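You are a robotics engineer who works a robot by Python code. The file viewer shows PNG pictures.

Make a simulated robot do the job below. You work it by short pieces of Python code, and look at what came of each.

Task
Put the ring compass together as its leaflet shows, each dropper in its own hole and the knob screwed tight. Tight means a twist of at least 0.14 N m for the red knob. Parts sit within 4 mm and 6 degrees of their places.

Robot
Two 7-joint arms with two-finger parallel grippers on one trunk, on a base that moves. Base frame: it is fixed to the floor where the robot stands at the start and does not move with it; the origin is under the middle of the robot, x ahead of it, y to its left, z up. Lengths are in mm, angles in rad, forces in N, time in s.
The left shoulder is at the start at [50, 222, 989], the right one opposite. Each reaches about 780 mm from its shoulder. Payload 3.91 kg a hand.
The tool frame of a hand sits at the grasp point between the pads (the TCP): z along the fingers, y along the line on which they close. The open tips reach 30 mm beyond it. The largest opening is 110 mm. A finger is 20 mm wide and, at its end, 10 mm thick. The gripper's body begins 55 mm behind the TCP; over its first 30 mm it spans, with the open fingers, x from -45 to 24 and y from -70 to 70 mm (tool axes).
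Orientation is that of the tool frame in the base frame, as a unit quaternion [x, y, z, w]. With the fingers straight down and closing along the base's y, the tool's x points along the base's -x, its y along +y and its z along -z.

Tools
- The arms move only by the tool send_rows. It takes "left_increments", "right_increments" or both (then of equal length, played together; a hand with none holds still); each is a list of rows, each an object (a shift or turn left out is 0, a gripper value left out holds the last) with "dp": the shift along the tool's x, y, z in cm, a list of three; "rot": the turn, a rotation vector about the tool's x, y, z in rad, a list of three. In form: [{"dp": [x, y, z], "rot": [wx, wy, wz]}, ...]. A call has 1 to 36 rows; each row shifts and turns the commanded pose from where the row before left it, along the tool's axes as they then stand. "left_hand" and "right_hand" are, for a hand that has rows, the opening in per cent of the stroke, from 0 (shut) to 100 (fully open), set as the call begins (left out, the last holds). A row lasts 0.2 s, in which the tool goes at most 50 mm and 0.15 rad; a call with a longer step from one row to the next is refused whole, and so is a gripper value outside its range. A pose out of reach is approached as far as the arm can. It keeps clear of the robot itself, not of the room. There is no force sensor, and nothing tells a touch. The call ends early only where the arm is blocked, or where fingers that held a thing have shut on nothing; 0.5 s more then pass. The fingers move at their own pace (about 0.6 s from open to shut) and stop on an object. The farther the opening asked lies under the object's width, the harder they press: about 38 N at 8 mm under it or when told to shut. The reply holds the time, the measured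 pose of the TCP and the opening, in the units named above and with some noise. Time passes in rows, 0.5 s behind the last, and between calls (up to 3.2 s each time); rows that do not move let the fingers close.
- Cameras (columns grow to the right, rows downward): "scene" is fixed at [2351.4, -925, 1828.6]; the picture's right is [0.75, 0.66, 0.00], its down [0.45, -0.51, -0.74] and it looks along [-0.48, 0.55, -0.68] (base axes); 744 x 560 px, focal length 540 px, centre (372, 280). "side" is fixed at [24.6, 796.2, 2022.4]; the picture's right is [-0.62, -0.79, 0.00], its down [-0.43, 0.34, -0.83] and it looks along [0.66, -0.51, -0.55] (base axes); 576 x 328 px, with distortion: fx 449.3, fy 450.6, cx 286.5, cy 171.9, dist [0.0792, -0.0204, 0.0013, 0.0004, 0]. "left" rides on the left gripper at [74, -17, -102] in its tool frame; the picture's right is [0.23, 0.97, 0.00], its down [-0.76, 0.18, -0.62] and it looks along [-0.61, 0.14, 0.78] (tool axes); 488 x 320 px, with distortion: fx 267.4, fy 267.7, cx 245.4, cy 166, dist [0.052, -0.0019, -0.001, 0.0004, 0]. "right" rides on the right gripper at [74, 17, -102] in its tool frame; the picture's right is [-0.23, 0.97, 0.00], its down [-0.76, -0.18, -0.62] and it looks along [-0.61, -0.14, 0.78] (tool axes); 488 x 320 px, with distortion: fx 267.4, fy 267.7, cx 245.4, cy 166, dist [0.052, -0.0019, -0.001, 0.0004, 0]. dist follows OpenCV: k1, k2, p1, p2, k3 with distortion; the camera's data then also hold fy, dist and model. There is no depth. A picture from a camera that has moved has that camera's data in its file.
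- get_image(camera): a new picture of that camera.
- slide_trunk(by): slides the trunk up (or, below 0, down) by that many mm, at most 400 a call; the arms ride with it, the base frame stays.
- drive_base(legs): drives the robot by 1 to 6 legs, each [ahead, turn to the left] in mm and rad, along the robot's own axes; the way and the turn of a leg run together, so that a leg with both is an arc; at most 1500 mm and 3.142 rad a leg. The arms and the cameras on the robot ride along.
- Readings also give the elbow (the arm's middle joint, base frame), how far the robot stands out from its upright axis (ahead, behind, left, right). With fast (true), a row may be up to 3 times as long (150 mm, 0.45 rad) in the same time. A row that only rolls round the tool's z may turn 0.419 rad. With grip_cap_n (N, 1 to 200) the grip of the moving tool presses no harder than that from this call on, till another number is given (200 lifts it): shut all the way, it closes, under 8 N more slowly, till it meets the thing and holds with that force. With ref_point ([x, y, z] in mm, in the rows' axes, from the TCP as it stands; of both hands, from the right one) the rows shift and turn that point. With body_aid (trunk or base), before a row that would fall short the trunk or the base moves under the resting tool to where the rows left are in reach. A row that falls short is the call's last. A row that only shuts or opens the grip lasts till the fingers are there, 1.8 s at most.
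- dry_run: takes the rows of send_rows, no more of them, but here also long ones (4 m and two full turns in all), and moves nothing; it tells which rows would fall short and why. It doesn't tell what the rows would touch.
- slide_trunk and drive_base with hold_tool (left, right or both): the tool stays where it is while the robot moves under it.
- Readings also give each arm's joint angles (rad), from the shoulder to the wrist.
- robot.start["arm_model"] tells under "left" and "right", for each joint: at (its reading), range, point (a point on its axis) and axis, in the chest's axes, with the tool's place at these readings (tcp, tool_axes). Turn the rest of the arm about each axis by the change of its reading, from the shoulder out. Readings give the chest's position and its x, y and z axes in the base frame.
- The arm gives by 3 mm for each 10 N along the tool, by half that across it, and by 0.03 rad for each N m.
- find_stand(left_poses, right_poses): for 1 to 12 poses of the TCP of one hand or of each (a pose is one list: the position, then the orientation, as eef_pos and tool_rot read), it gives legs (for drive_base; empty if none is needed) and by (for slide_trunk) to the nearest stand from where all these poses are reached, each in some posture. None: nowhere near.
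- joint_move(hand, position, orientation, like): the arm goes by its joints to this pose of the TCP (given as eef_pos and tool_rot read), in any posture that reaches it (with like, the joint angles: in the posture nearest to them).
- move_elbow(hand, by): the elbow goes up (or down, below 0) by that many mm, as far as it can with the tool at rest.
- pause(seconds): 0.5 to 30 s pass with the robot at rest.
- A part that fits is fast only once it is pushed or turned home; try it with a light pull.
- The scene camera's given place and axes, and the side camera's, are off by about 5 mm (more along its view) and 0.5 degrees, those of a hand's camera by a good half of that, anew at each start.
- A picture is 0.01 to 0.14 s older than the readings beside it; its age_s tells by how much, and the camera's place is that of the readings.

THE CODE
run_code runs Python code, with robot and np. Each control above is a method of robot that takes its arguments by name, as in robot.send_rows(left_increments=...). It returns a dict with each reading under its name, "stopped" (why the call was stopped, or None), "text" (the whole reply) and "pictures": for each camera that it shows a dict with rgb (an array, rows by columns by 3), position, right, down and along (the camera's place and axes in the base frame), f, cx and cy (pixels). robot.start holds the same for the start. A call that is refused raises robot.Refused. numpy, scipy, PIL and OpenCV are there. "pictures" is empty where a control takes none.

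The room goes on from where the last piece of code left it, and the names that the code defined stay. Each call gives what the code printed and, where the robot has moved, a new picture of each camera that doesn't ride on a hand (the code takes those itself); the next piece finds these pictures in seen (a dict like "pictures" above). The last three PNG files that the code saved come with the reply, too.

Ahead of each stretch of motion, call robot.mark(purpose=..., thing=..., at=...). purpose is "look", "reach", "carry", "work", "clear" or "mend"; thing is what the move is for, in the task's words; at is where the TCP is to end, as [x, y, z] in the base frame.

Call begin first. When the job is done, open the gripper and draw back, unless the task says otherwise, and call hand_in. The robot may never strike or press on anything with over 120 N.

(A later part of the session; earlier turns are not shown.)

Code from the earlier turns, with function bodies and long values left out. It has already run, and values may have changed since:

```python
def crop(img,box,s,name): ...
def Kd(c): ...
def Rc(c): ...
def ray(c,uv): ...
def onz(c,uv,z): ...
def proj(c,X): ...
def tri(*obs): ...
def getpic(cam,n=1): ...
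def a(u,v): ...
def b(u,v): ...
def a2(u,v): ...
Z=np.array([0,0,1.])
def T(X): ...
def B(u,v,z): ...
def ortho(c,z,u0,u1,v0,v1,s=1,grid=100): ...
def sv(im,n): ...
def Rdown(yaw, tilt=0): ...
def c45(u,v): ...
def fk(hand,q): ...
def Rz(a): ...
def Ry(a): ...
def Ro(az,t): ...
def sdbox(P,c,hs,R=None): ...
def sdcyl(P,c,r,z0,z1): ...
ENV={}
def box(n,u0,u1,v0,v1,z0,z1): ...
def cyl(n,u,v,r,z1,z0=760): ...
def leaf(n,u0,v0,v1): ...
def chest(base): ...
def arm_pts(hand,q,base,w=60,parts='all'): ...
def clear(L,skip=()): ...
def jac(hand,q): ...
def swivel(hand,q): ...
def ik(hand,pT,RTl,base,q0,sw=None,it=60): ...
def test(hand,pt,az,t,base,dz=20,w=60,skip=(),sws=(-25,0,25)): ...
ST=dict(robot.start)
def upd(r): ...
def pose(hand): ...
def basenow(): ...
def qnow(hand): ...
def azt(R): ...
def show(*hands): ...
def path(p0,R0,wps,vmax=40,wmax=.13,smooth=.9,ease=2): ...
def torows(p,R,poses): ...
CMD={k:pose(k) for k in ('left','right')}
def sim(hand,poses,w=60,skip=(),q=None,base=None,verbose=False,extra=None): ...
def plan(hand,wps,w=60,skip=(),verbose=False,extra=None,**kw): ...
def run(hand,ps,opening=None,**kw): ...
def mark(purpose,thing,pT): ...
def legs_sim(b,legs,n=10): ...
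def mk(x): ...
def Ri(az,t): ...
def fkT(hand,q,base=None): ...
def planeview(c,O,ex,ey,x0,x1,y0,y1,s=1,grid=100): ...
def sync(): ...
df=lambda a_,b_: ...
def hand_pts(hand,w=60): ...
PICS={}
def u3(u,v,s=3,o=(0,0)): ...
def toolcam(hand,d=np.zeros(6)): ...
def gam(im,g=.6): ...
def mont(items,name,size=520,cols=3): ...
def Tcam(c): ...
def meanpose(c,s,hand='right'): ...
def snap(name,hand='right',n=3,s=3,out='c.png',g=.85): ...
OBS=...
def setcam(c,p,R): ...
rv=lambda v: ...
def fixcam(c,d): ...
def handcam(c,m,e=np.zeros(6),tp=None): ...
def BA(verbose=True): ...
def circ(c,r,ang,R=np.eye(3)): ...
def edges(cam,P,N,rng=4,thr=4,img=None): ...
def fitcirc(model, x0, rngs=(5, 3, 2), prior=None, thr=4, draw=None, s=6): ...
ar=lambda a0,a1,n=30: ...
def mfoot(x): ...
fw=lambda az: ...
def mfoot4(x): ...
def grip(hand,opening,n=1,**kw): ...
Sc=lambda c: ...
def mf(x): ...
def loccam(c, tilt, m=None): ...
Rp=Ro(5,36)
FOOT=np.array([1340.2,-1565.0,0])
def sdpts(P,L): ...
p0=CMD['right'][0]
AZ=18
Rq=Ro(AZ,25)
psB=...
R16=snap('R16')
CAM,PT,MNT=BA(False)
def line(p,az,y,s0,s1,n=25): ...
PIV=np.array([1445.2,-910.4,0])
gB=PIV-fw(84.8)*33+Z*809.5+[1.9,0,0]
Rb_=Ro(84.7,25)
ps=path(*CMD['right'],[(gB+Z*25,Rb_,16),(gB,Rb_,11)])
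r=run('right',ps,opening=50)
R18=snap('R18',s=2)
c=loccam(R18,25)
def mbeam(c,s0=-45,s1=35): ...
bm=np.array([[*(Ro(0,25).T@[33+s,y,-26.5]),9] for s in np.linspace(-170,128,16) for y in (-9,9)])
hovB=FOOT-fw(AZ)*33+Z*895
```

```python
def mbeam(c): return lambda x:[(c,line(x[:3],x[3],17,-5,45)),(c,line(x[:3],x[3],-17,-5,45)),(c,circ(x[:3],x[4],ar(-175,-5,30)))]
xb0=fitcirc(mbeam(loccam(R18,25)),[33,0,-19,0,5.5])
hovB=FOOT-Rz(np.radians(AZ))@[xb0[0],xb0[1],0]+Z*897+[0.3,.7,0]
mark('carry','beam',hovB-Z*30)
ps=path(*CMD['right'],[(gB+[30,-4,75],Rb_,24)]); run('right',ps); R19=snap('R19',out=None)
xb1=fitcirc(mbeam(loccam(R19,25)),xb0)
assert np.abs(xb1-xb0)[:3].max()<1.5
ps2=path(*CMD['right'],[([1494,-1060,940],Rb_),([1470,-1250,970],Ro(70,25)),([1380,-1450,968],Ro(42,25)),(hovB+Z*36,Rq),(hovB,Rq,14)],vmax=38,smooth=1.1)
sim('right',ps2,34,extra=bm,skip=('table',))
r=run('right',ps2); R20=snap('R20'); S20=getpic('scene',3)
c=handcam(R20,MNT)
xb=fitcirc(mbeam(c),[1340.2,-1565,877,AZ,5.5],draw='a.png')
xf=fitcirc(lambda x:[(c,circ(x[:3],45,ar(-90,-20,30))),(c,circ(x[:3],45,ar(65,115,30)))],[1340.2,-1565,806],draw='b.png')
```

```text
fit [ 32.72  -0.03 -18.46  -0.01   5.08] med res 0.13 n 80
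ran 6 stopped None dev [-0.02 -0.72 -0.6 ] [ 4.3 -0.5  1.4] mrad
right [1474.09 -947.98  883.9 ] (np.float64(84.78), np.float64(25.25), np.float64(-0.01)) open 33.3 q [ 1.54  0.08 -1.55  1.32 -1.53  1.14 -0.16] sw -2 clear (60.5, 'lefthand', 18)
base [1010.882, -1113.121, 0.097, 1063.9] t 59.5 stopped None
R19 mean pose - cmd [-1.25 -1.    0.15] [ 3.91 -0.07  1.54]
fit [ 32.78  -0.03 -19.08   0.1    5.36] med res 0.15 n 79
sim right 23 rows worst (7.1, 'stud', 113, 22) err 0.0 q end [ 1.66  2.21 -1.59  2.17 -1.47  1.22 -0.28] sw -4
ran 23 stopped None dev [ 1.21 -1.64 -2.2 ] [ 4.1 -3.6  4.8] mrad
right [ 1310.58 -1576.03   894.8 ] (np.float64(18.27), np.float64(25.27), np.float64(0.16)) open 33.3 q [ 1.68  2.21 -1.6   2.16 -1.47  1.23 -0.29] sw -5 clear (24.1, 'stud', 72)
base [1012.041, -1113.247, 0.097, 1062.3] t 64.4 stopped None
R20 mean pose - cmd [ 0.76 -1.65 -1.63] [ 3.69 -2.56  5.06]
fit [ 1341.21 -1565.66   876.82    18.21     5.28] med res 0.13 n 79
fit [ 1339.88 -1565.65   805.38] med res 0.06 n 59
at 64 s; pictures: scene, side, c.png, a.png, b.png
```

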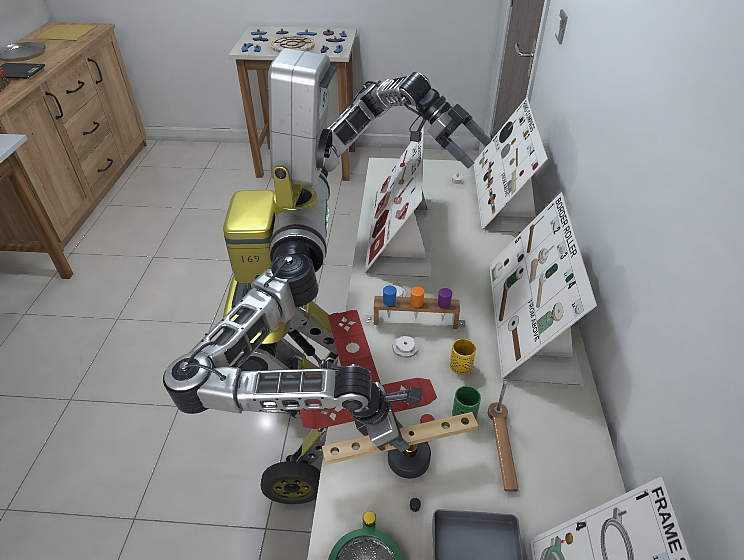

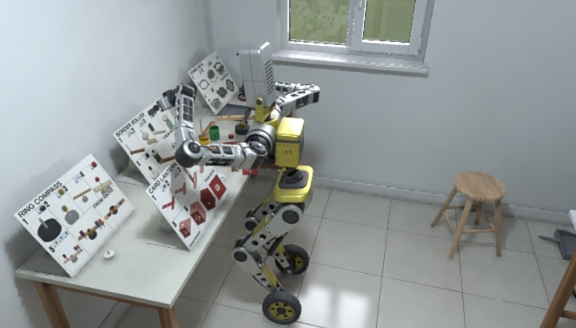

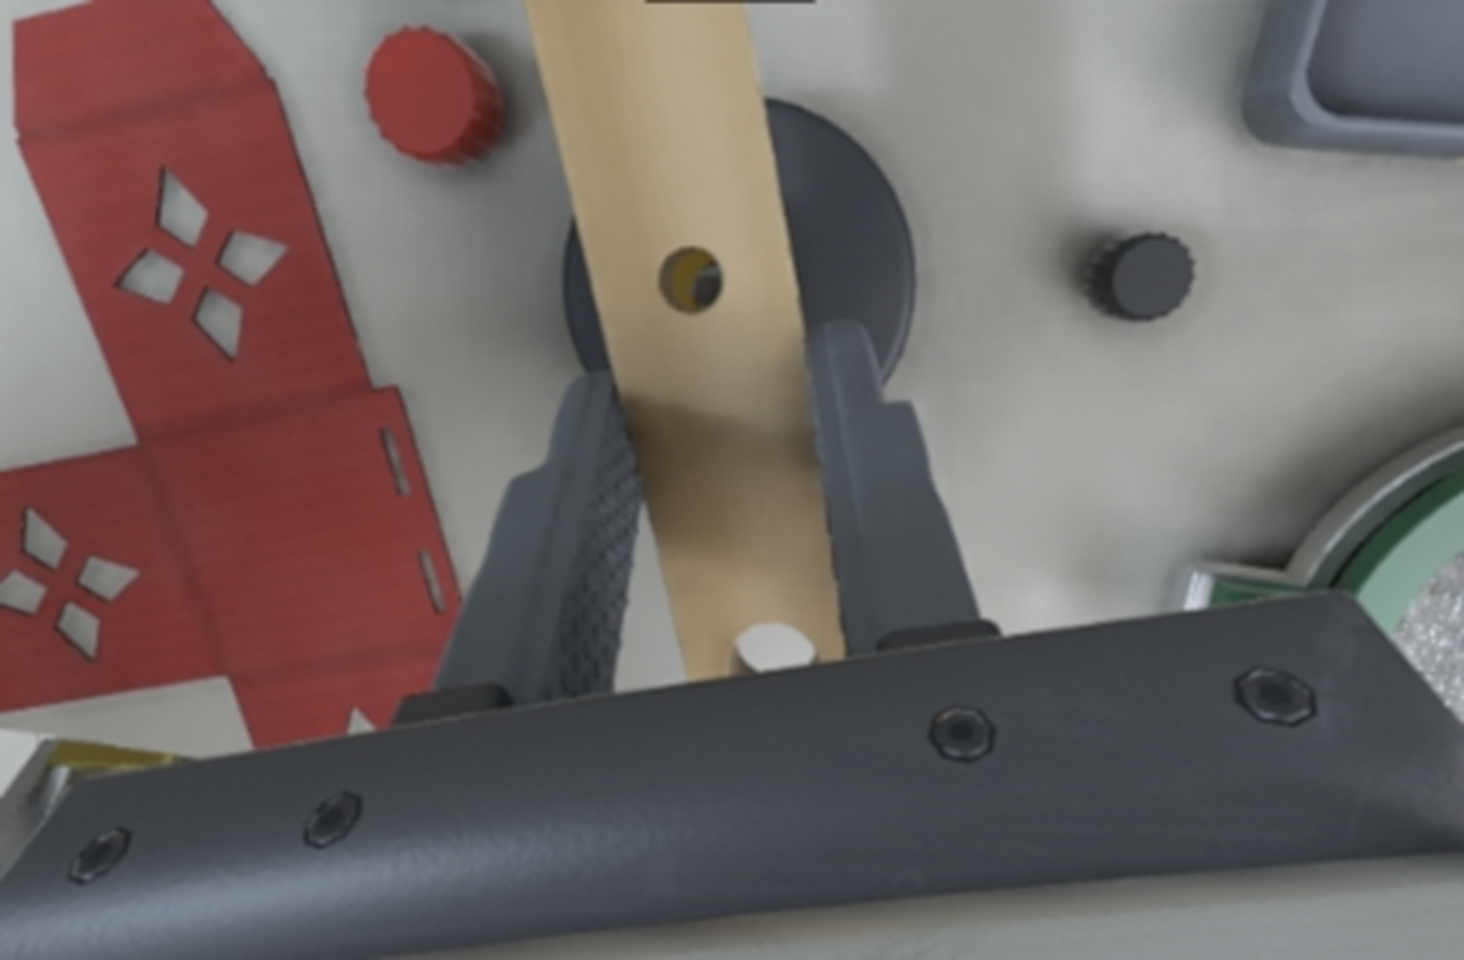

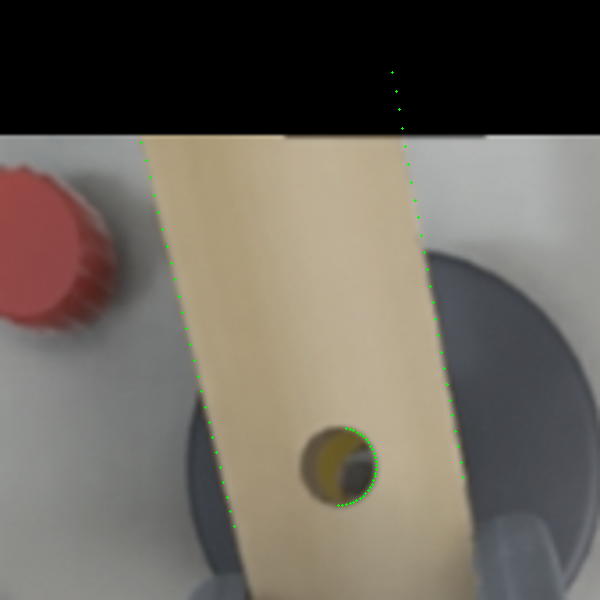

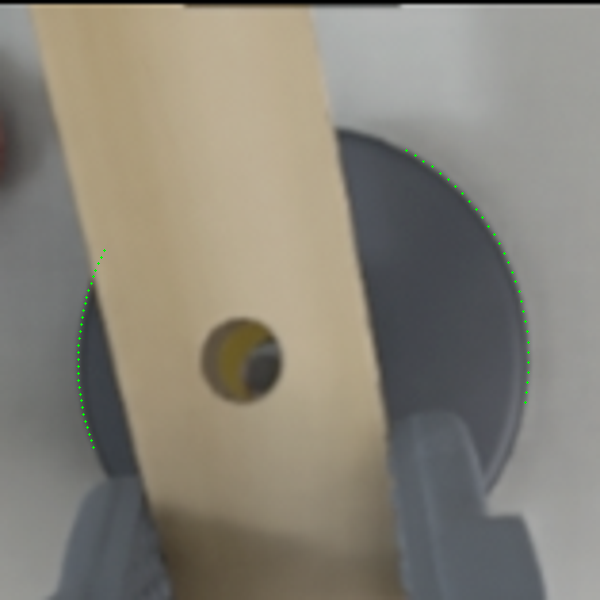

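```python
print(onz(c,u3(711,291),855))
p1=CMD['right'][0]+[-1.4,-.1,0]
ps=path(*CMD['right'],[(p1-Z*3,Rq,5),([p1[0],p1[1],867],Rq,7)],smooth=.3)
r=run('right',ps); R21=snap('R21',s=2); S21=getpic('scene',3)
c=handcam(R21,MNT)
xb=fitcirc(lambda x:mbeam(c)([1340.3,x[0],x[1],x[2],5.3])[:2],[-1565,848,AZ])
xf=fitcirc(lambda x:[(c,circ(x[:3],45,ar(-90,-20,30))),(c,circ(x[:3],45,ar(60,120,30)))],[1340.2,-1565,806],draw='b.png')
```

```text
[ 1339.68 -1566.22   855.  ]
ran 7 stopped None dev [ 0.01 -0.83  1.  ] [ 1.8 -5.2  4.2] mrad
right [ 1307.99 -1575.31   868.  ] (np.float64(18.24), np.float64(25.31), np.float64(0.01)) open 33.3 q [ 1.68  2.23 -1.71  2.17 -1.52  1.15 -0.31] sw -2 clear (14.8, 'spacer', 84)
base [1011.822, -1113.206, 0.097, 1062.8] t 66.0 stopped None
R21 mean pose - cmd [ 0.01 -1.48  0.93] [ 2.13 -5.45  3.05]
fit [-1565.34   849.81    18.04] med res 0.11 n 49
fit [ 1339.88 -1565.36   805.91] med res 0.05 n 60
at 66 s; pictures: scene, side, c.png, b.png
```

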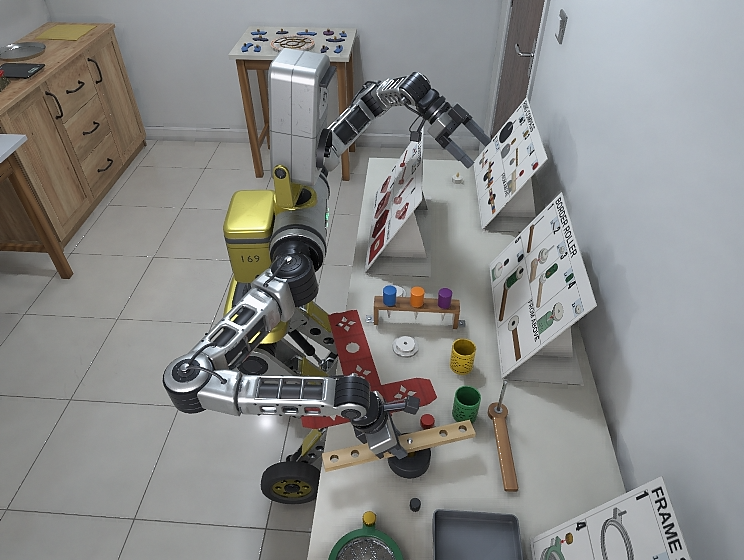

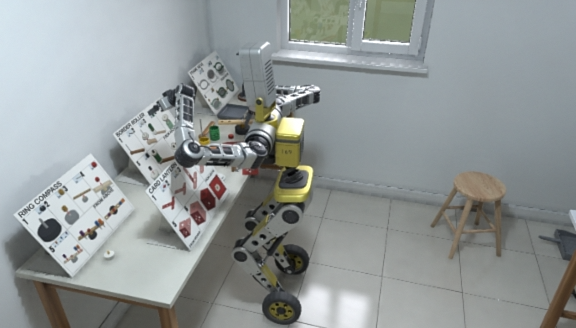

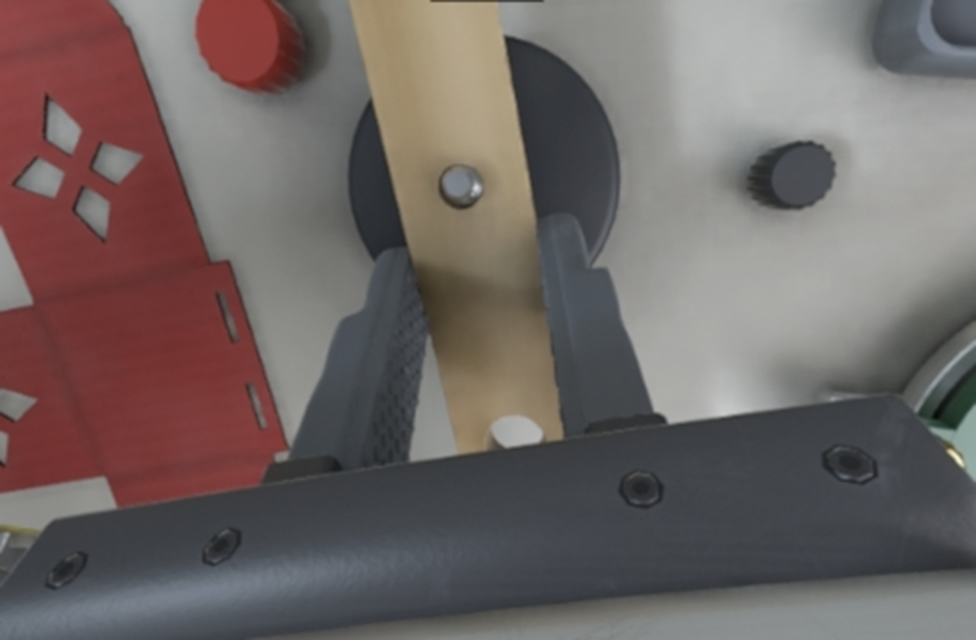

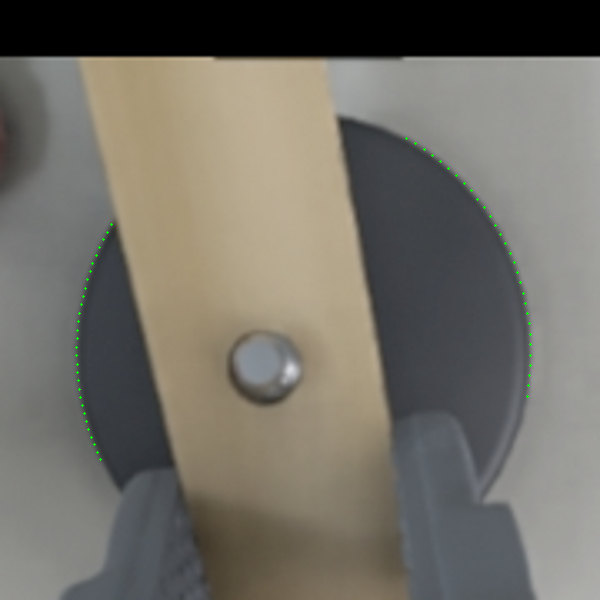

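```python
p0=CMD['right'][0]; mark('clear','beam',p0+Z*60); run('right',[(p0+Z*2,Rq)]*3,opening=52); R22=snap('R22',s=2); S22=getpic('scene',3)
mont([(gam(S21['rgb'],.8),315,360,170),(gam(S22['rgb'],.8),315,360,170)],'a.png',760,2)
```

```text
ran 3 stopped None dev [-0.13 -0.35 -0.6 ] [ 0.5 -1.   4.2] mrad
right [ 1307.85 -1574.83   868.4 ] (np.float64(18.24), np.float64(25.06), np.float64(0.01)) open 52.3 q [ 1.68  2.23 -1.71  2.17 -1.52  1.15 -0.3 ] sw -2 clear (20.9, 'spacer', 84)
base [1011.882, -1113.126, 0.097, 1062.8] t 66.7 stopped None
R22 mean pose - cmd [-0.63 -1.7  -0.76] [ 1.61 -0.47  3.29]
at 67 s; pictures: scene, side, c.png, a.png
```

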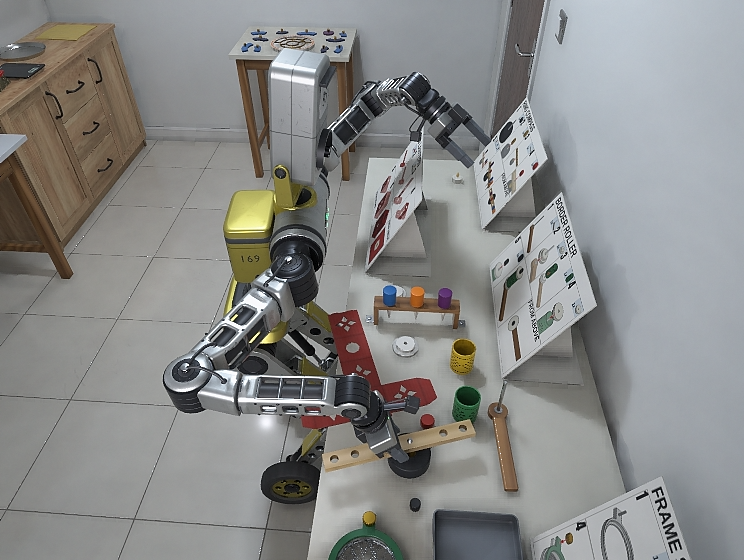

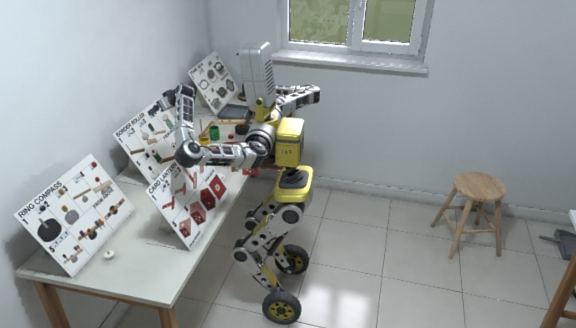

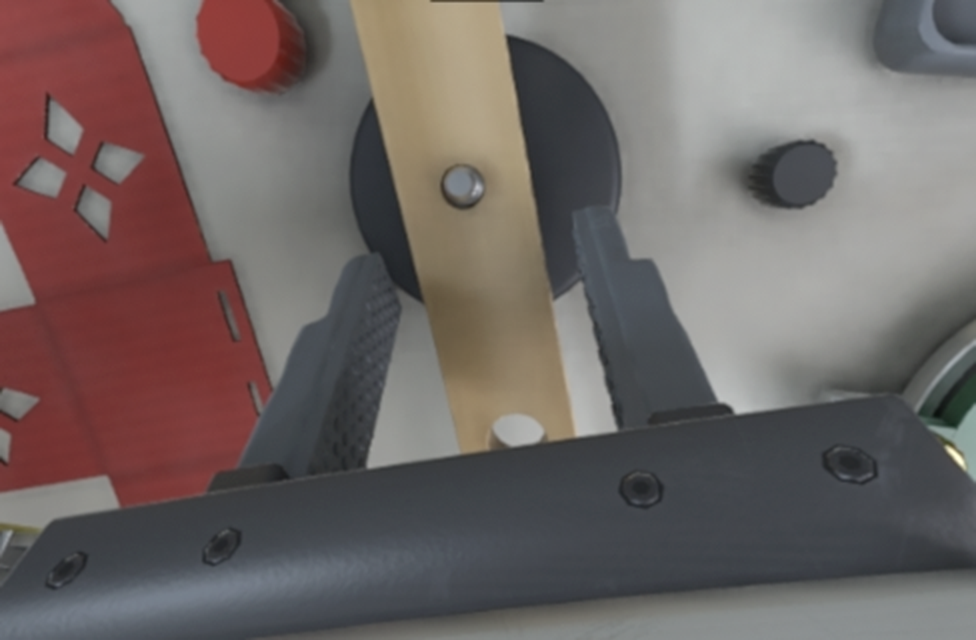

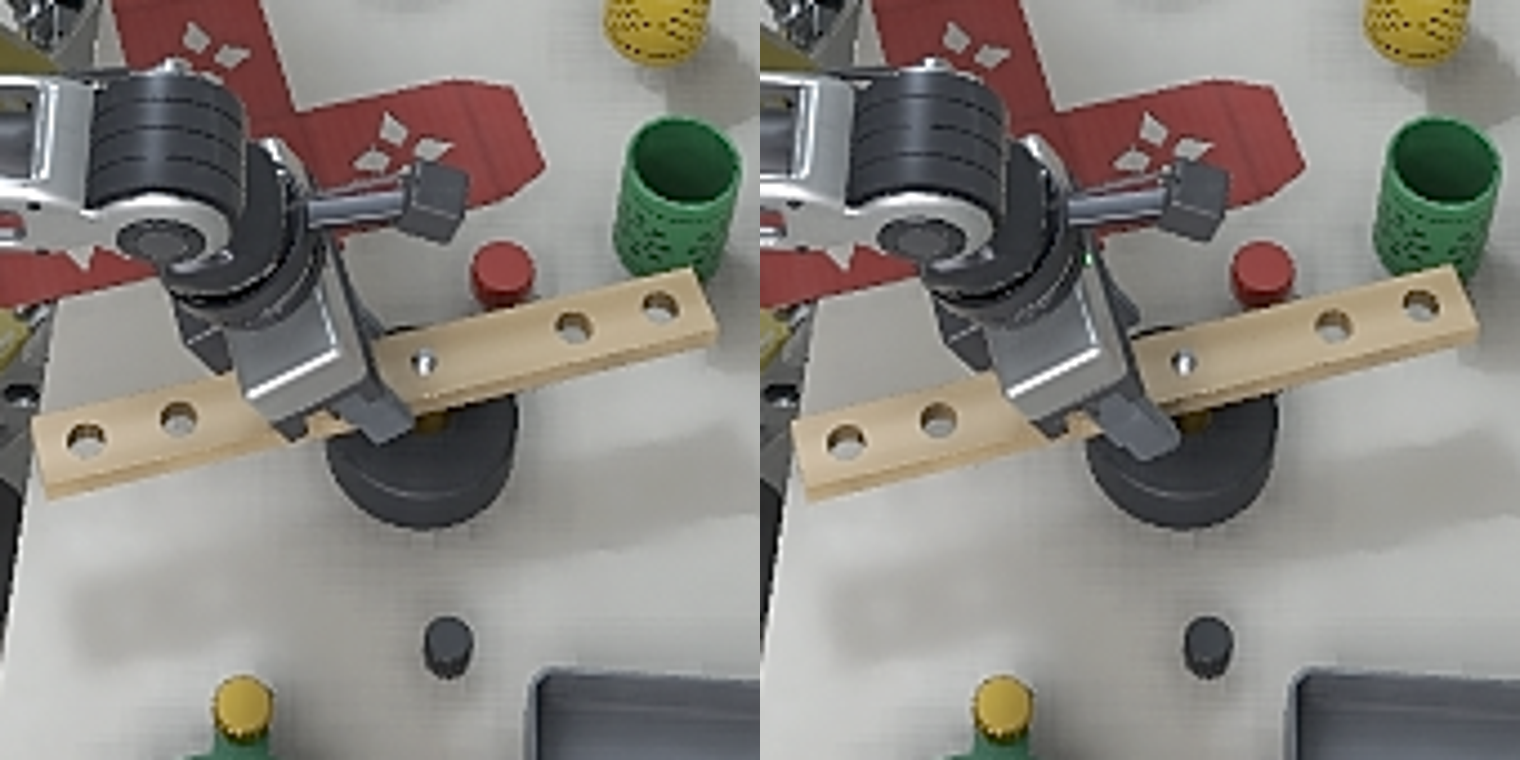

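```python
def setbeam(az,top=858): ENV['beam']=(sdbox,(FOOT-21*fw(az)+Z*(top+825)/2,np.array([158,17,(top-825)/2]),Rz(np.radians(az))))
setbeam(18)
KN=np.array([1378.8,-1478.2,0]); Rk=Ro(105,0); gK=KN+Z*811.5
p0=CMD['right'][0]
ps=plan('right',[(p0+Z*58,Ro(22,22),24),(KN+Z*925+[-4,-8,0],Ro(98,2)),(KN+Z*850,Rk,24)],w=52,skip=('table',),wmax=.14,verbose=True)
```

```text
0 [ 1308. -1574.   877.] [19. 25. -0.] [ 1.68  2.22 -1.67  2.17 -1.51  1.18 -0.3 ] -3 0.0 (7.9, 'beam', 84)
1 [ 1308. -1574.   891.] [20. 24. -0.] [ 1.68  2.21 -1.61  2.16 -1.48  1.25 -0.31] -4 0.0 (10.4, 'beam', 83)
2 [ 1309. -1573.   911.] [22. 23. -0.] [ 1.68  2.18 -1.53  2.15 -1.43  1.33 -0.33] -6 0.0 (25.5, 'beam', 83)
3 [ 1312. -1569.   923.] [27. 21. -1.] [ 1.67  2.14 -1.49  2.14 -1.41  1.39 -0.37] -8 0.0 (35.8, 'beam', 83)
4 [ 1318. -1561.   926.] [33. 19. -2.] [ 1.67  2.09 -1.47  2.12 -1.4   1.44 -0.45] -8 0.0 (38.9, 'beam', 83)
5 [ 1324. -1553.   926.] [40. 17. -3.] [ 1.66  2.04 -1.46  2.12 -1.39  1.47 -0.53] -8 0.0 (39.5, 'beam', 83)
6 [ 1331. -1544.   926.] [48. 15. -3.] [ 1.65  1.99 -1.46  2.11 -1.39  1.5  -0.61] -7 0.0 (39.6, 'beam', 83)
7 [ 1337. -1536.   926.] [55. 13. -3.] [ 1.65  1.93 -1.45  2.1  -1.39  1.53 -0.69] -7 0.0 (39.5, 'beam', 83)
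8 [ 1344. -1527.   926.] [63. 11. -3.] [ 1.64  1.87 -1.45  2.09 -1.4   1.56 -0.78] -7 0.0 (39.3, 'beam', 83)
9 [ 1350. -1518.   926.] [70.  9. -3.] [ 1.64  1.81 -1.44  2.08 -1.41  1.6  -0.85] -7 0.0 (39.2, 'beam', 83)
10 [ 1357. -1510.   926.] [78.  7. -3.] [ 1.63  1.76 -1.44  2.07 -1.42  1.63 -0.93] -6 0.0 (40.4, 'beam', 83)
11 [ 1364. -1501.   925.] [85.  5. -2.] [ 1.63  1.7  -1.44  2.06 -1.43  1.66 -1.01] -6 0.0 (42.9, 'beam', 83)
12 [ 1369. -1493.   922.] [92.  3. -1.] [ 1.62  1.65 -1.44  2.06 -1.45  1.69 -1.09] -6 0.0 (44.9, 'beam', 83)
13 [ 1374. -1487.   913.] [97.  2. -0.] [ 1.6   1.61 -1.46  2.06 -1.47  1.68 -1.15] -4 0.0 (42.5, 'beam', 83)
14 [ 1376. -1483.   895.] [101.   1.  -0.] [ 1.57  1.6  -1.49  2.07 -1.51  1.63 -1.19] -2 0.0 (30.2, 'green', 84)
15 [ 1378. -1481.   873.] [103.   1.  -0.] [ 1.53  1.59 -1.53  2.08 -1.56  1.57 -1.21] 0 0.0 (22.4, 'green', 84)
16 [ 1378. -1479.   858.] [104.   0.  -0.] [ 1.51  1.58 -1.56  2.08 -1.59  1.52 -1.23] 2 0.0 (20.0, 'green', 88)
17 [ 1379. -1478.   850.] [105.   0.  -0.] [ 1.49  1.57 -1.57  2.08 -1.61  1.5  -1.23] 2 0.0 (18.5, 'green', 88)
sim right 18 rows worst (7.9, 'beam', 84, 0) err 0.0 q end [ 1.49  1.57 -1.57  2.08 -1.61  1.5  -1.23] sw 2
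dry: every row is in reach
at 67 s; pictures: scene, side
```

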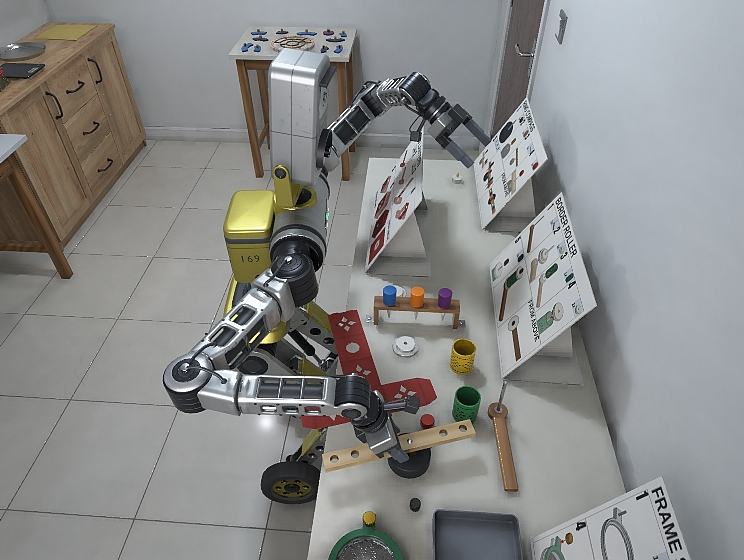

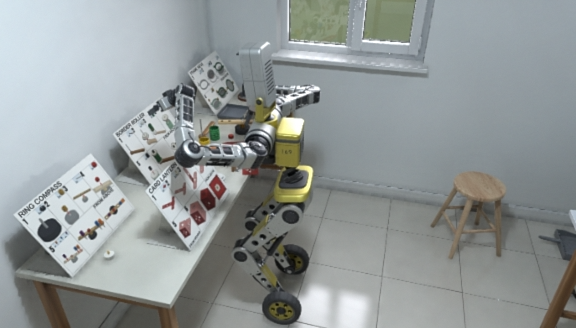

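```python
ps=path(*CMD['right'],[(p0+Z*58,Ro(20,23),24),(KN+Z*925+[-4,-8,0],Ro(98,2)),(KN+Z*836,Rk,24)],wmax=.14)
mark('reach','red knob',gK); r=run('right',ps); R23=snap('R23'); S23=getpic('scene',3)
```

```text
ran 19 stopped None dev [-0.49 -0.34 -1.4 ] [ 5.6 -1.1  6.1] mrad
right [ 1378.31 -1478.54   834.6 ] (np.float64(105.35), np.float64(0.29), np.float64(-0.14)) open 52.3 q [ 1.36  1.57 -1.49  2.07 -1.63  1.46 -1.24] sw 4 clear (11.3, 'knob', 83)
base [1012.028, -1112.107, 0.097, 1058.8] t 71.1 stopped None
R23 mean pose - cmd [-1.25 -1.38 -1.05] [ 5.32 -0.44  5.02]
at 71 s; pictures: scene, side, c.png
```

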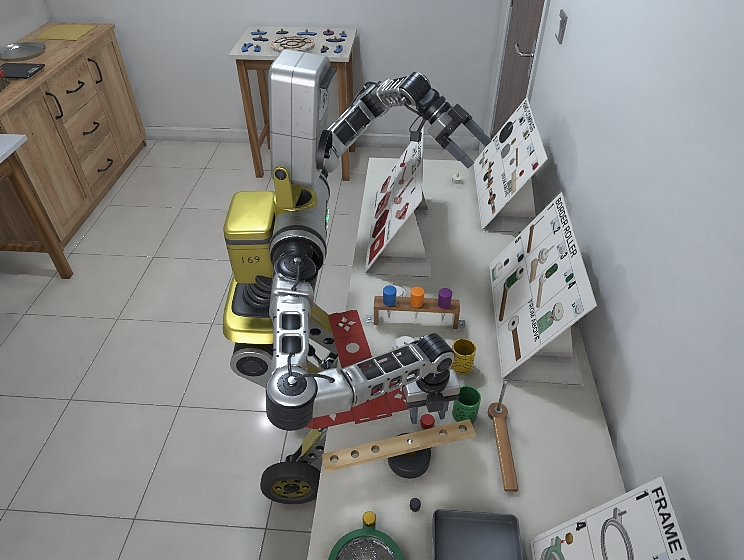

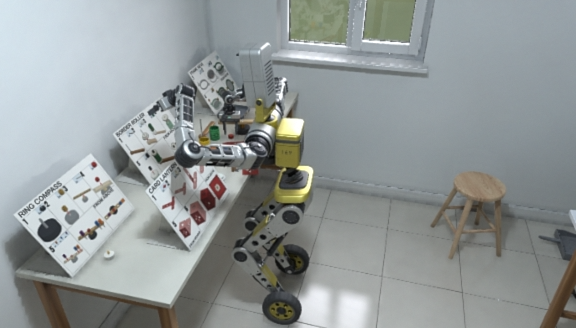

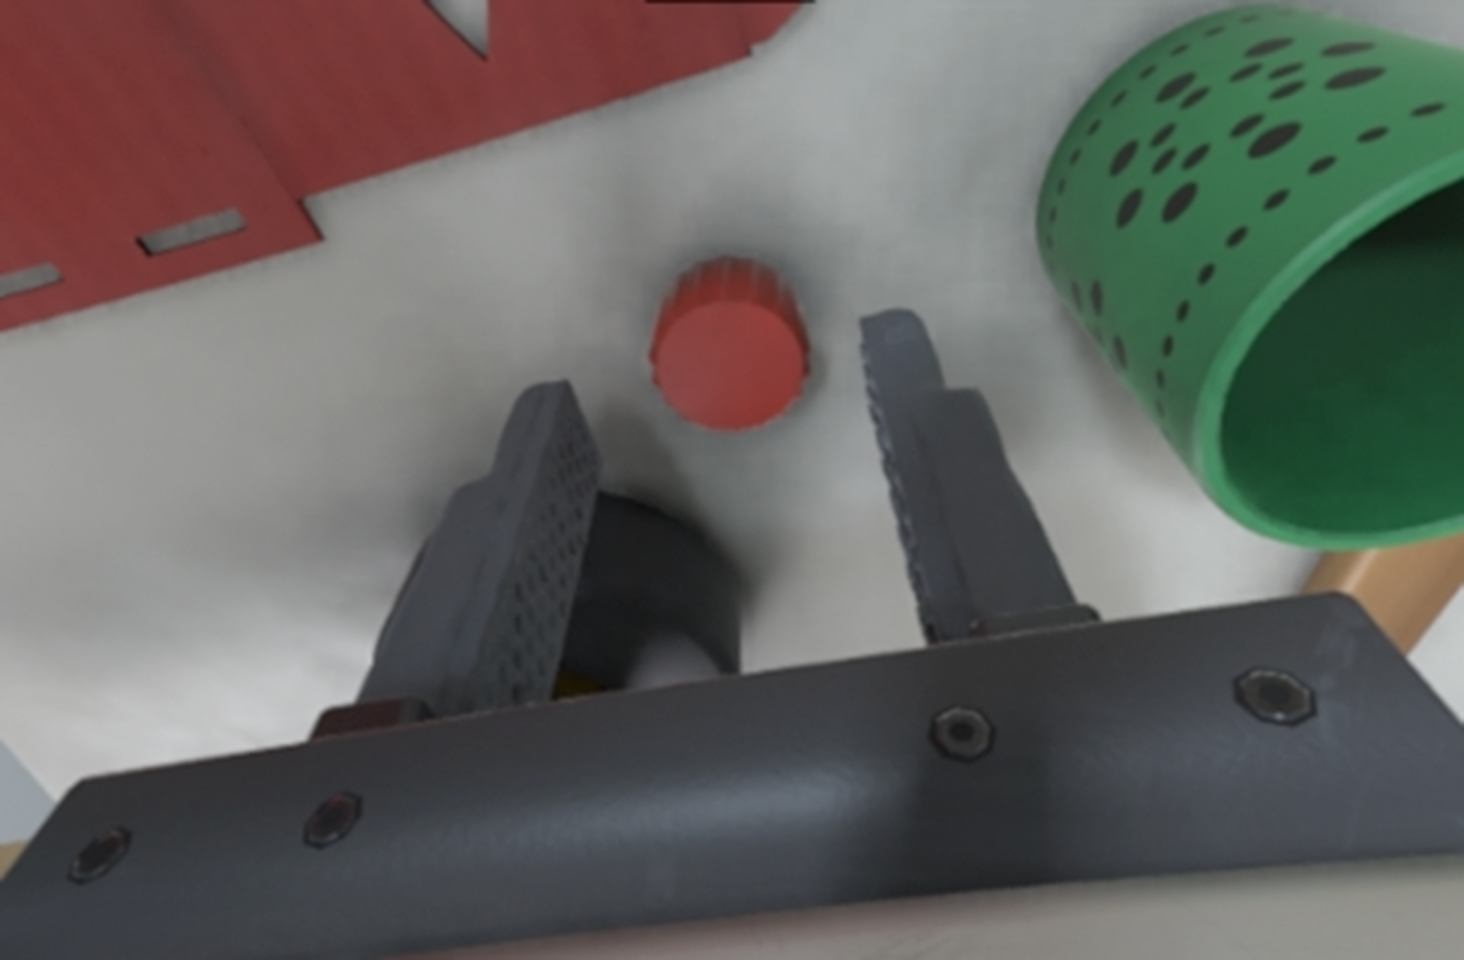

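```python
for n in ('R8','R13','R14','R15','R20','R23'):
    c=handcam(PICS[n],MNT)
    x=fitcirc(lambda x:[(c,circ([x[0],x[1],794.7],x[2],ar(0,355,72)))],[1378.7,-1478.2,14.3],rngs=(3,2,1.5),thr=2,draw='a.png' if n=='R23' else None); OBS['knob'][n]=tuple(proj(c,[x[0],x[1],794.7]))
    if n!='R23':
        x=fitcirc(lambda x:[(c,circ([x[0],x[1],794.5],x[2],ar(0,355,72)))],[1354.4,-1668.4,10.5],rngs=(3,2,1.5),thr=2); OBS['black'][n]=tuple(proj(c,[x[0],x[1],794.5]))
CAM,PT,MNT=BA(False); print(PT['knob'],PT['black'],PT['stud2'])
c=handcam(R23,MNT); k=onz(c,OBS['knob']['R23'],PT['knob'][2]); p,R=R23['mp']; print(k,R.T@(k-p))
```

```text
fit [ 1379.71 -1477.57    14.14] med res 0.19 n 72
fit [ 1354.27 -1667.52    10.71] med res 0.29 n 67
fit [ 1378.79 -1477.74    15.56] med res 0.21 n 72
fit [ 1355.12 -1667.92     9.61] med res 0.3 n 72
fit [ 1378.04 -1476.05    14.33] med res 0.33 n 72
fit [ 1353.77 -1667.72     9.45] med res 0.27 n 72
fit [ 1378.39 -1478.52    15.54] med res 0.23 n 72
fit [ 1354.79 -1668.14     9.39] med res 0.3 n 72
fit [ 1379.11 -1477.18    14.3 ] med res 0.27 n 72
fit [ 1354.29 -1666.59    11.13] med res 0.38 n 72
fit [ 1378.73 -1478.37    15.73] med res 0.34 n 72
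cost 49.579764849466216 S [-4.13  0.01 -4.2   5.25  3.88  2.18] D [-1.25 -0.89  0.38 -3.78  1.29  1.12] 
mount [ 0.12  3.34  4.14  3.15  0.94 -2.01] +- [0.33 0.29 0.82 1.58 1.98 1.27] finger [-0.22 -0.77]
[ 1378.65 -1477.97   795.11] [ 1354.62 -1668.15   792.89] [ 1339.9  -1565.43   855.08]
[ 1378.72 -1478.05   795.11] [ 0.97  1.46 39.85]
at 71 s; pictures: a.png
```

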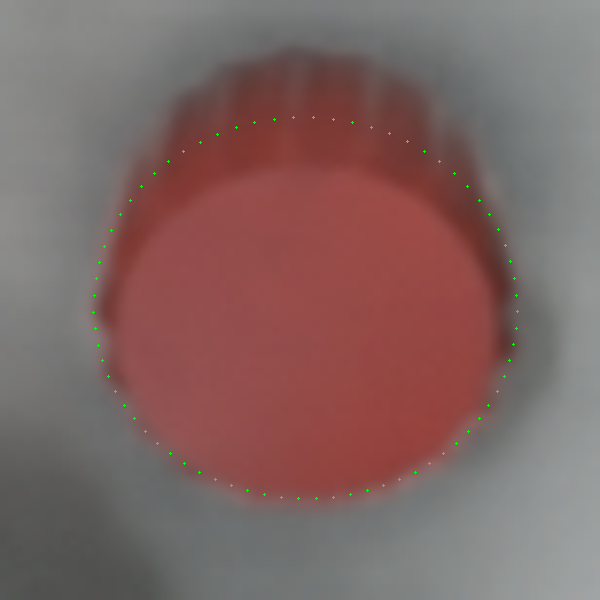

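```python
man={'R8':u3(234,229,8,(70,70)),'R13':u3(452,333),'R14':u3(232,199,2),'R15':u3(227,197,2),'R20':u3(420,94),'R23':u3(729,363)}
for n in ('R13','R14','R15','R20'): OBS['black'].pop(n)
OBS['black']['R8']=u3(1425-1040,228,8,(410,65))
for n in man:
    c=handcam(PICS[n],MNT); k=onz(c,man[n],795)
    x=fitcirc(lambda x:[(c,circ([x[0],x[1],795],14.2,ar(0,355,72)))],k[:2],rngs=(1.25,1),thr=1.5,draw='a.png' if n=='R23' else None); OBS['knob'][n]=tuple(proj(c,[x[0],x[1],795]))
CAM,PT,MNT=BA(False); print(PT['knob'],PT['black'],PT['stud2'])
c=handcam(R23,MNT); k=onz(c,OBS['knob']['R23'],PT['knob'][2]); p,R=R23['mp']; print(k,R.T@(k-p), k-p)
print('near bottom rim',onz(c,u3(726,256),777.2), 'card',onz(c,u3(323,241),779), onz(handcam(R20,MNT),u3(398,388),779),tri((c,u3(323,241)),(handcam(R20,MNT),u3(398,388))))
```

```text
fit [ 1379.59 -1478.04] med res 0.16 n 72
fit [ 1378.75 -1476.99] med res 0.16 n 72
fit [ 1377.78 -1476.59] med res 0.15 n 72
fit [ 1378.74 -1477.6 ] med res 0.1 n 72
fit [ 1378.88 -1477.55] med res 0.15 n 72
fit [ 1378.75 -1479.61] med res 0.07 n 72
cost 45.962040825270364 S [-4.05  1.11 -4.09  4.79  4.32  1.83] D [-1.14 -0.43  0.36 -4.36  1.69  1.23] 
mount [ 0.1   3.46  4.12  3.78  1.19 -1.8 ] +- [0.33 0.3  0.83 1.63 2.02 1.28] finger [-0.21 -0.75]
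[ 1378.49 -1478.1    795.84] [ 1354.33 -1668.02   794.9 ] [ 1339.83 -1565.06   855.11]
[ 1378.75 -1479.12   795.84] [-0.06  1.21 39.11] [  1.2    0.47 -39.11]
near bottom rim [ 1377.42 -1464.72   777.2 ] card [ 1299.7  -1464.98   779.  ] [ 1299.42 -1463.39   779.  ] (array([ 1300.03, -1464.33,   780.44]), [0.4, 0.4])
at 71 s; pictures: a.png
```

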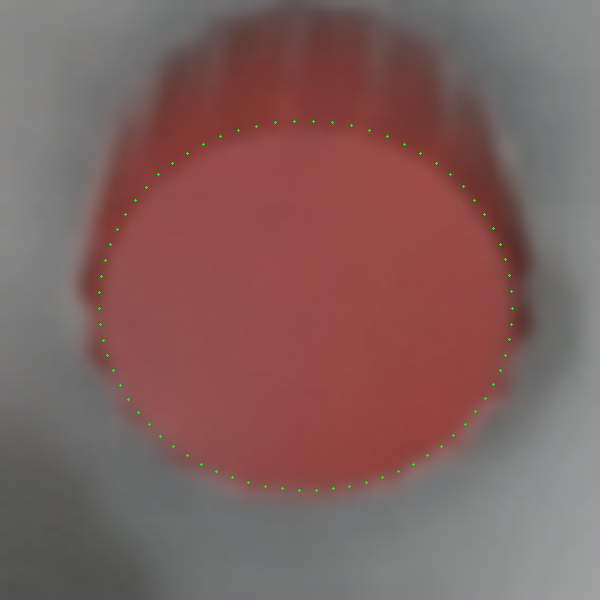

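```python
gK=CMD['right'][0]+[1.15,.6,0]; gK[2]=812.2
r=run('right',path(*CMD['right'],[(gK,Rk,11)])); assert r['stopped'] is None
R24=snap('R24',out=None)
grip('right',0,grip_cap_n=25); R25=snap('R25',s=2)
def fitknob(c,x0,draw=None): return fitcirc(lambda x:[(c,circ(x[:3],14.25,ar(-60,60,30))),(c,circ(x[:3],14.25,ar(120,240,30)))],x0,rngs=(2.5,1.25,1),thr=1.5,draw=draw,prior=lambda x:(x[2]-x0[2])*2)
k24=fitknob(loccam(R24,0),[0,0,-15.5]); k25=fitknob(loccam(R25,0),[0,0,-15.5],'a.png')
```

```text
ran 5 stopped None dev [ 1.45  0.98 -0.4 ] [ 3.9 -2.2  4.2] mrad
right [ 1381.4  -1476.62   811.8 ] (np.float64(105.24), np.float64(0.18), np.float64(-0.18)) open 52.3 q [ 1.31  1.55 -1.52  2.05 -1.67  1.39 -1.23] sw 6 clear (1.9, 'table', 83)
base [1012.028, -1112.107, 0.097, 1058.8] t 72.4 stopped None
R24 mean pose - cmd [ 1.04 -0.38 -0.09] [ 3.76 -1.03  3.1 ]
right [ 1381.34 -1476.7    811.6 ] (np.float64(105.24), np.float64(0.18), np.float64(-0.18)) open 30.6 q [ 1.31  1.55 -1.52  2.05 -1.67  1.39 -1.23] sw 6 clear (-0.8, 'knob', 83)
base [1012.028, -1112.107, 0.097, 1058.8] t 73.8 stopped None
R25 mean pose - cmd [ 0.98 -0.46 -0.29] [ 3.71 -1.02  3.13]
fit [ -1.87   1.14 -17.02] med res 0.07 n 61
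fit [ -1.52   0.62 -16.34] med res 0.12 n 61
at 74 s; pictures: scene, side, c.png, a.png
```

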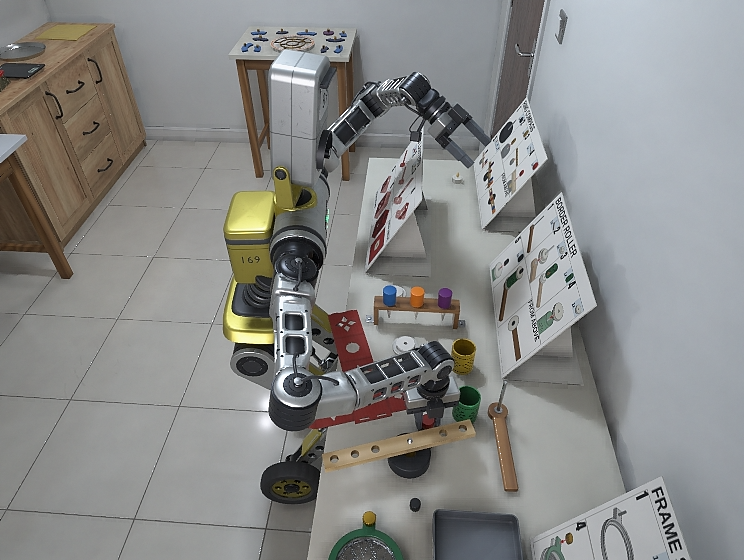

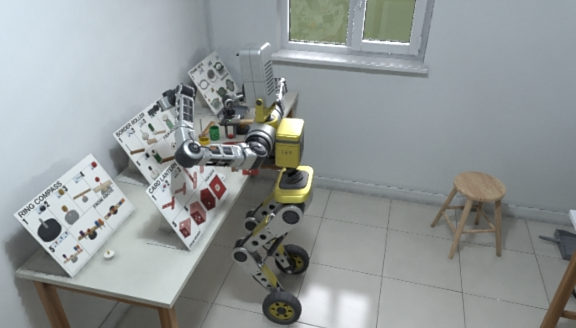

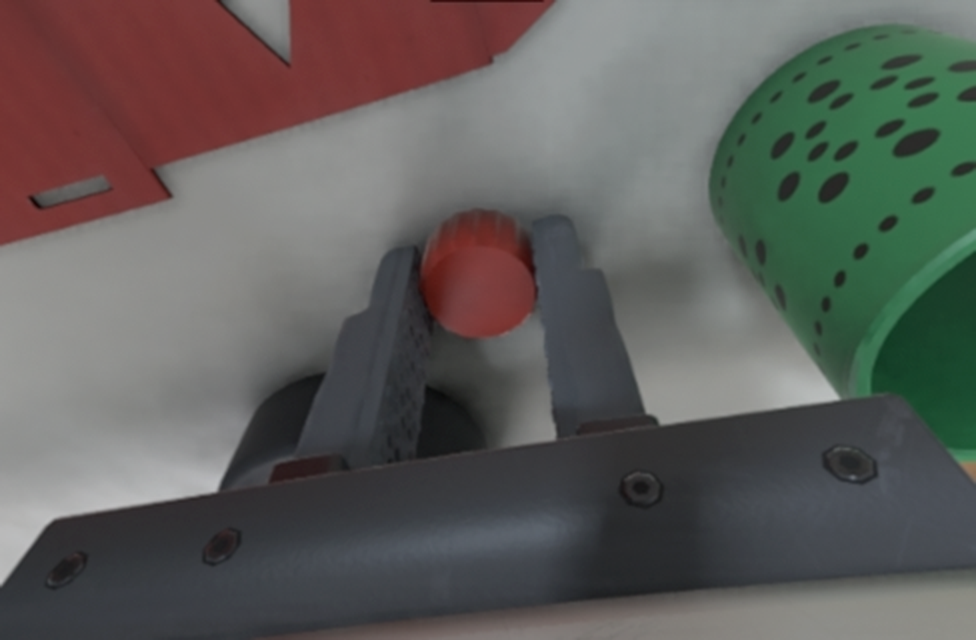

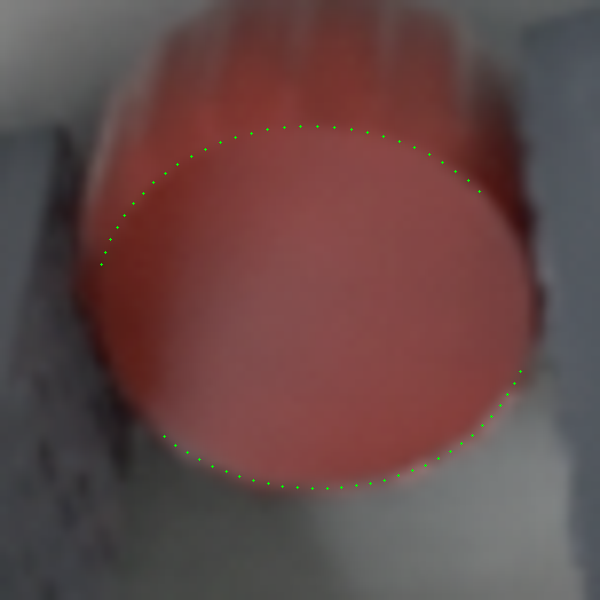

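```python
ENV.pop('knob'); setbeam(18,850); FOOT=np.array([1339.9,-1565.2,0]); KX=-1.2
AZ0=178; hovK=FOOT-KX*fw(AZ0)+Z*899
kb=np.array([[0,0,25,19.]])
ps=plan('right',[(gK+Z*95,Ro(118,0),26),(hovK+Z*24,Ro(AZ0-6,0)),(hovK,Ro(AZ0,0),14)],w=31,skip=('table','stud'),wmax=.14,verbose=True,extra=kb)
```

```text
0 [ 1380. -1478.   820.] [106.   0.  -0.] [ 1.33  1.56 -1.5   2.06 -1.65  1.42 -1.25] 5 0.0 (23.3, 'green', 58)
1 [ 1380. -1478.   836.] [108.   0.  -0.] [ 1.36  1.57 -1.47  2.07 -1.63  1.47 -1.29] 3 0.0 (26.0, 'green', 90)
2 [ 1380. -1478.   860.] [112.   0.  -0.] [ 1.4   1.58 -1.43  2.08 -1.58  1.54 -1.35] 1 0.0 (29.4, 'green', 87)
3 [ 1379. -1479.   883.] [115.   0.  -0.] [ 1.44  1.58 -1.39  2.07 -1.55  1.61 -1.42] -1 0.0 (31.3, 'green', 83)
4 [ 1378. -1483.   900.] [120.   0.  -0.] [ 1.47  1.59 -1.36  2.07 -1.52  1.67 -1.51] -3 0.0 (36.5, 'beam', 95)
5 [ 1373. -1491.   908.] [126.   0.  -0.] [ 1.48  1.61 -1.35  2.06 -1.5   1.69 -1.65] -4 0.0 (35.1, 'beam', 95)
6 [ 1368. -1503.   912.] [134.   0.  -0.] [ 1.49  1.65 -1.34  2.06 -1.5   1.7  -1.82] -4 0.0 (30.7, 'beam', 95)
7 [ 1362. -1515.   914.] [141.   0.  -0.] [ 1.49  1.68 -1.34  2.05 -1.49  1.7  -1.99] -4 0.0 (26.6, 'beam', 95)
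8 [ 1357. -1527.   916.] [148.   0.  -0.] [ 1.5   1.72 -1.34  2.04 -1.49  1.71 -2.16] -4 0.0 (24.5, 'beam', 95)
9 [ 1351. -1539.   918.] [156.   0.  -0.] [ 1.5   1.75 -1.34  2.03 -1.49  1.71 -2.34] -5 0.0 (24.4, 'beam', 95)
10 [ 1346. -1550.   920.] [163.   0.  -0.] [ 1.5   1.78 -1.34  2.01 -1.49  1.72 -2.51] -5 0.0 (25.6, 'beam', 95)
11 [ 1341. -1559.   918.] [170.   0.  -0.] [ 1.5   1.8  -1.34  2.   -1.49  1.71 -2.65] -4 0.0 (23.9, 'beam', 95)
12 [ 1339. -1564.   910.] [174.   0.  -0.] [ 1.49  1.82 -1.36  2.   -1.5   1.68 -2.76] -3 0.0 (16.5, 'beam', 95)
13 [ 1339. -1565.   903.] [177.   0.  -0.] [ 1.48  1.82 -1.38  2.   -1.51  1.66 -2.8 ] -2 0.0 (9.0, 'beam', 95)
14 [ 1339. -1565.   899.] [178.   0.  -0.] [ 1.48  1.82 -1.39  2.   -1.51  1.64 -2.83] -2 0.0 (5.0, 'beam', 95)
sim right 15 rows worst (5.0, 'beam', 95, 14) err 0.0 q end [ 1.48  1.82 -1.39  2.   -1.51  1.64 -2.83] sw -2
dry: every row is in reach
at 74 s; pictures: scene, side
```

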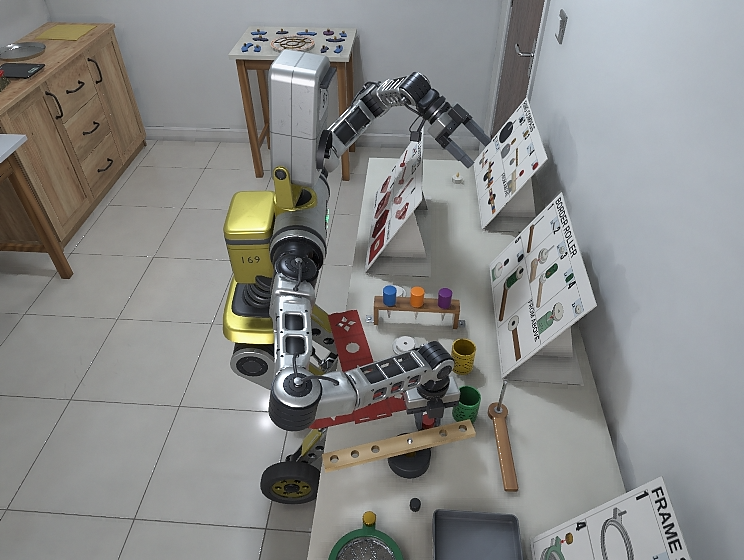

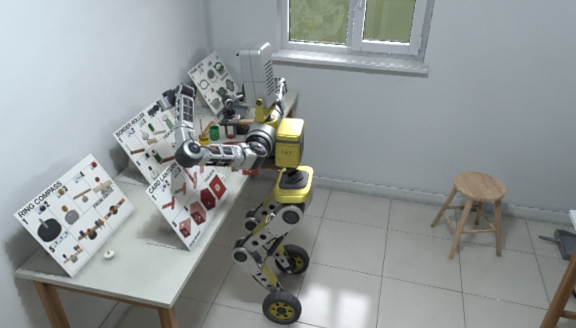

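```python
RC=rv(-np.array([3.5,-1,0])/1000); Rv=lambda az:RC@Ro(az,0)
hovK+=[0,.8,0]
ps=path(*CMD['right'],[(gK+Z*95,Ro(118,0),26),(hovK+Z*24,Rv(AZ0-6)),(hovK,Rv(AZ0),14)],wmax=.14)
mark('carry','red knob',hovK-Z*10); r=run('right',ps); R26=snap('R26'); S26=getpic('scene',3); print([l for l in r['text'].split('\n') if 'allow' in l])
```

```text
ran 15 stopped None dev [ 0.07 -0.17 -0.5 ] [ 2.8 -2.9  1.3] mrad
right [ 1338.77 -1564.53   898.5 ] (np.float64(178.07), np.float64(-0.11), np.float64(0.03)) open 30.6 q [ 1.47  1.82 -1.39  2.   -1.51  1.64 -2.82] sw -2 clear (17.1, 'stud', 71)
base [1012.028, -1112.107, 0.097, 1058.5] t 77.3 stopped None
R26 mean pose - cmd [ 0.21 -0.34  0.03] [ 2.75 -0.28  0.61]
["right joints allow a turn about the tool's z of: [5.76, -0.175]"]
at 77 s; pictures: scene, side, c.png
```

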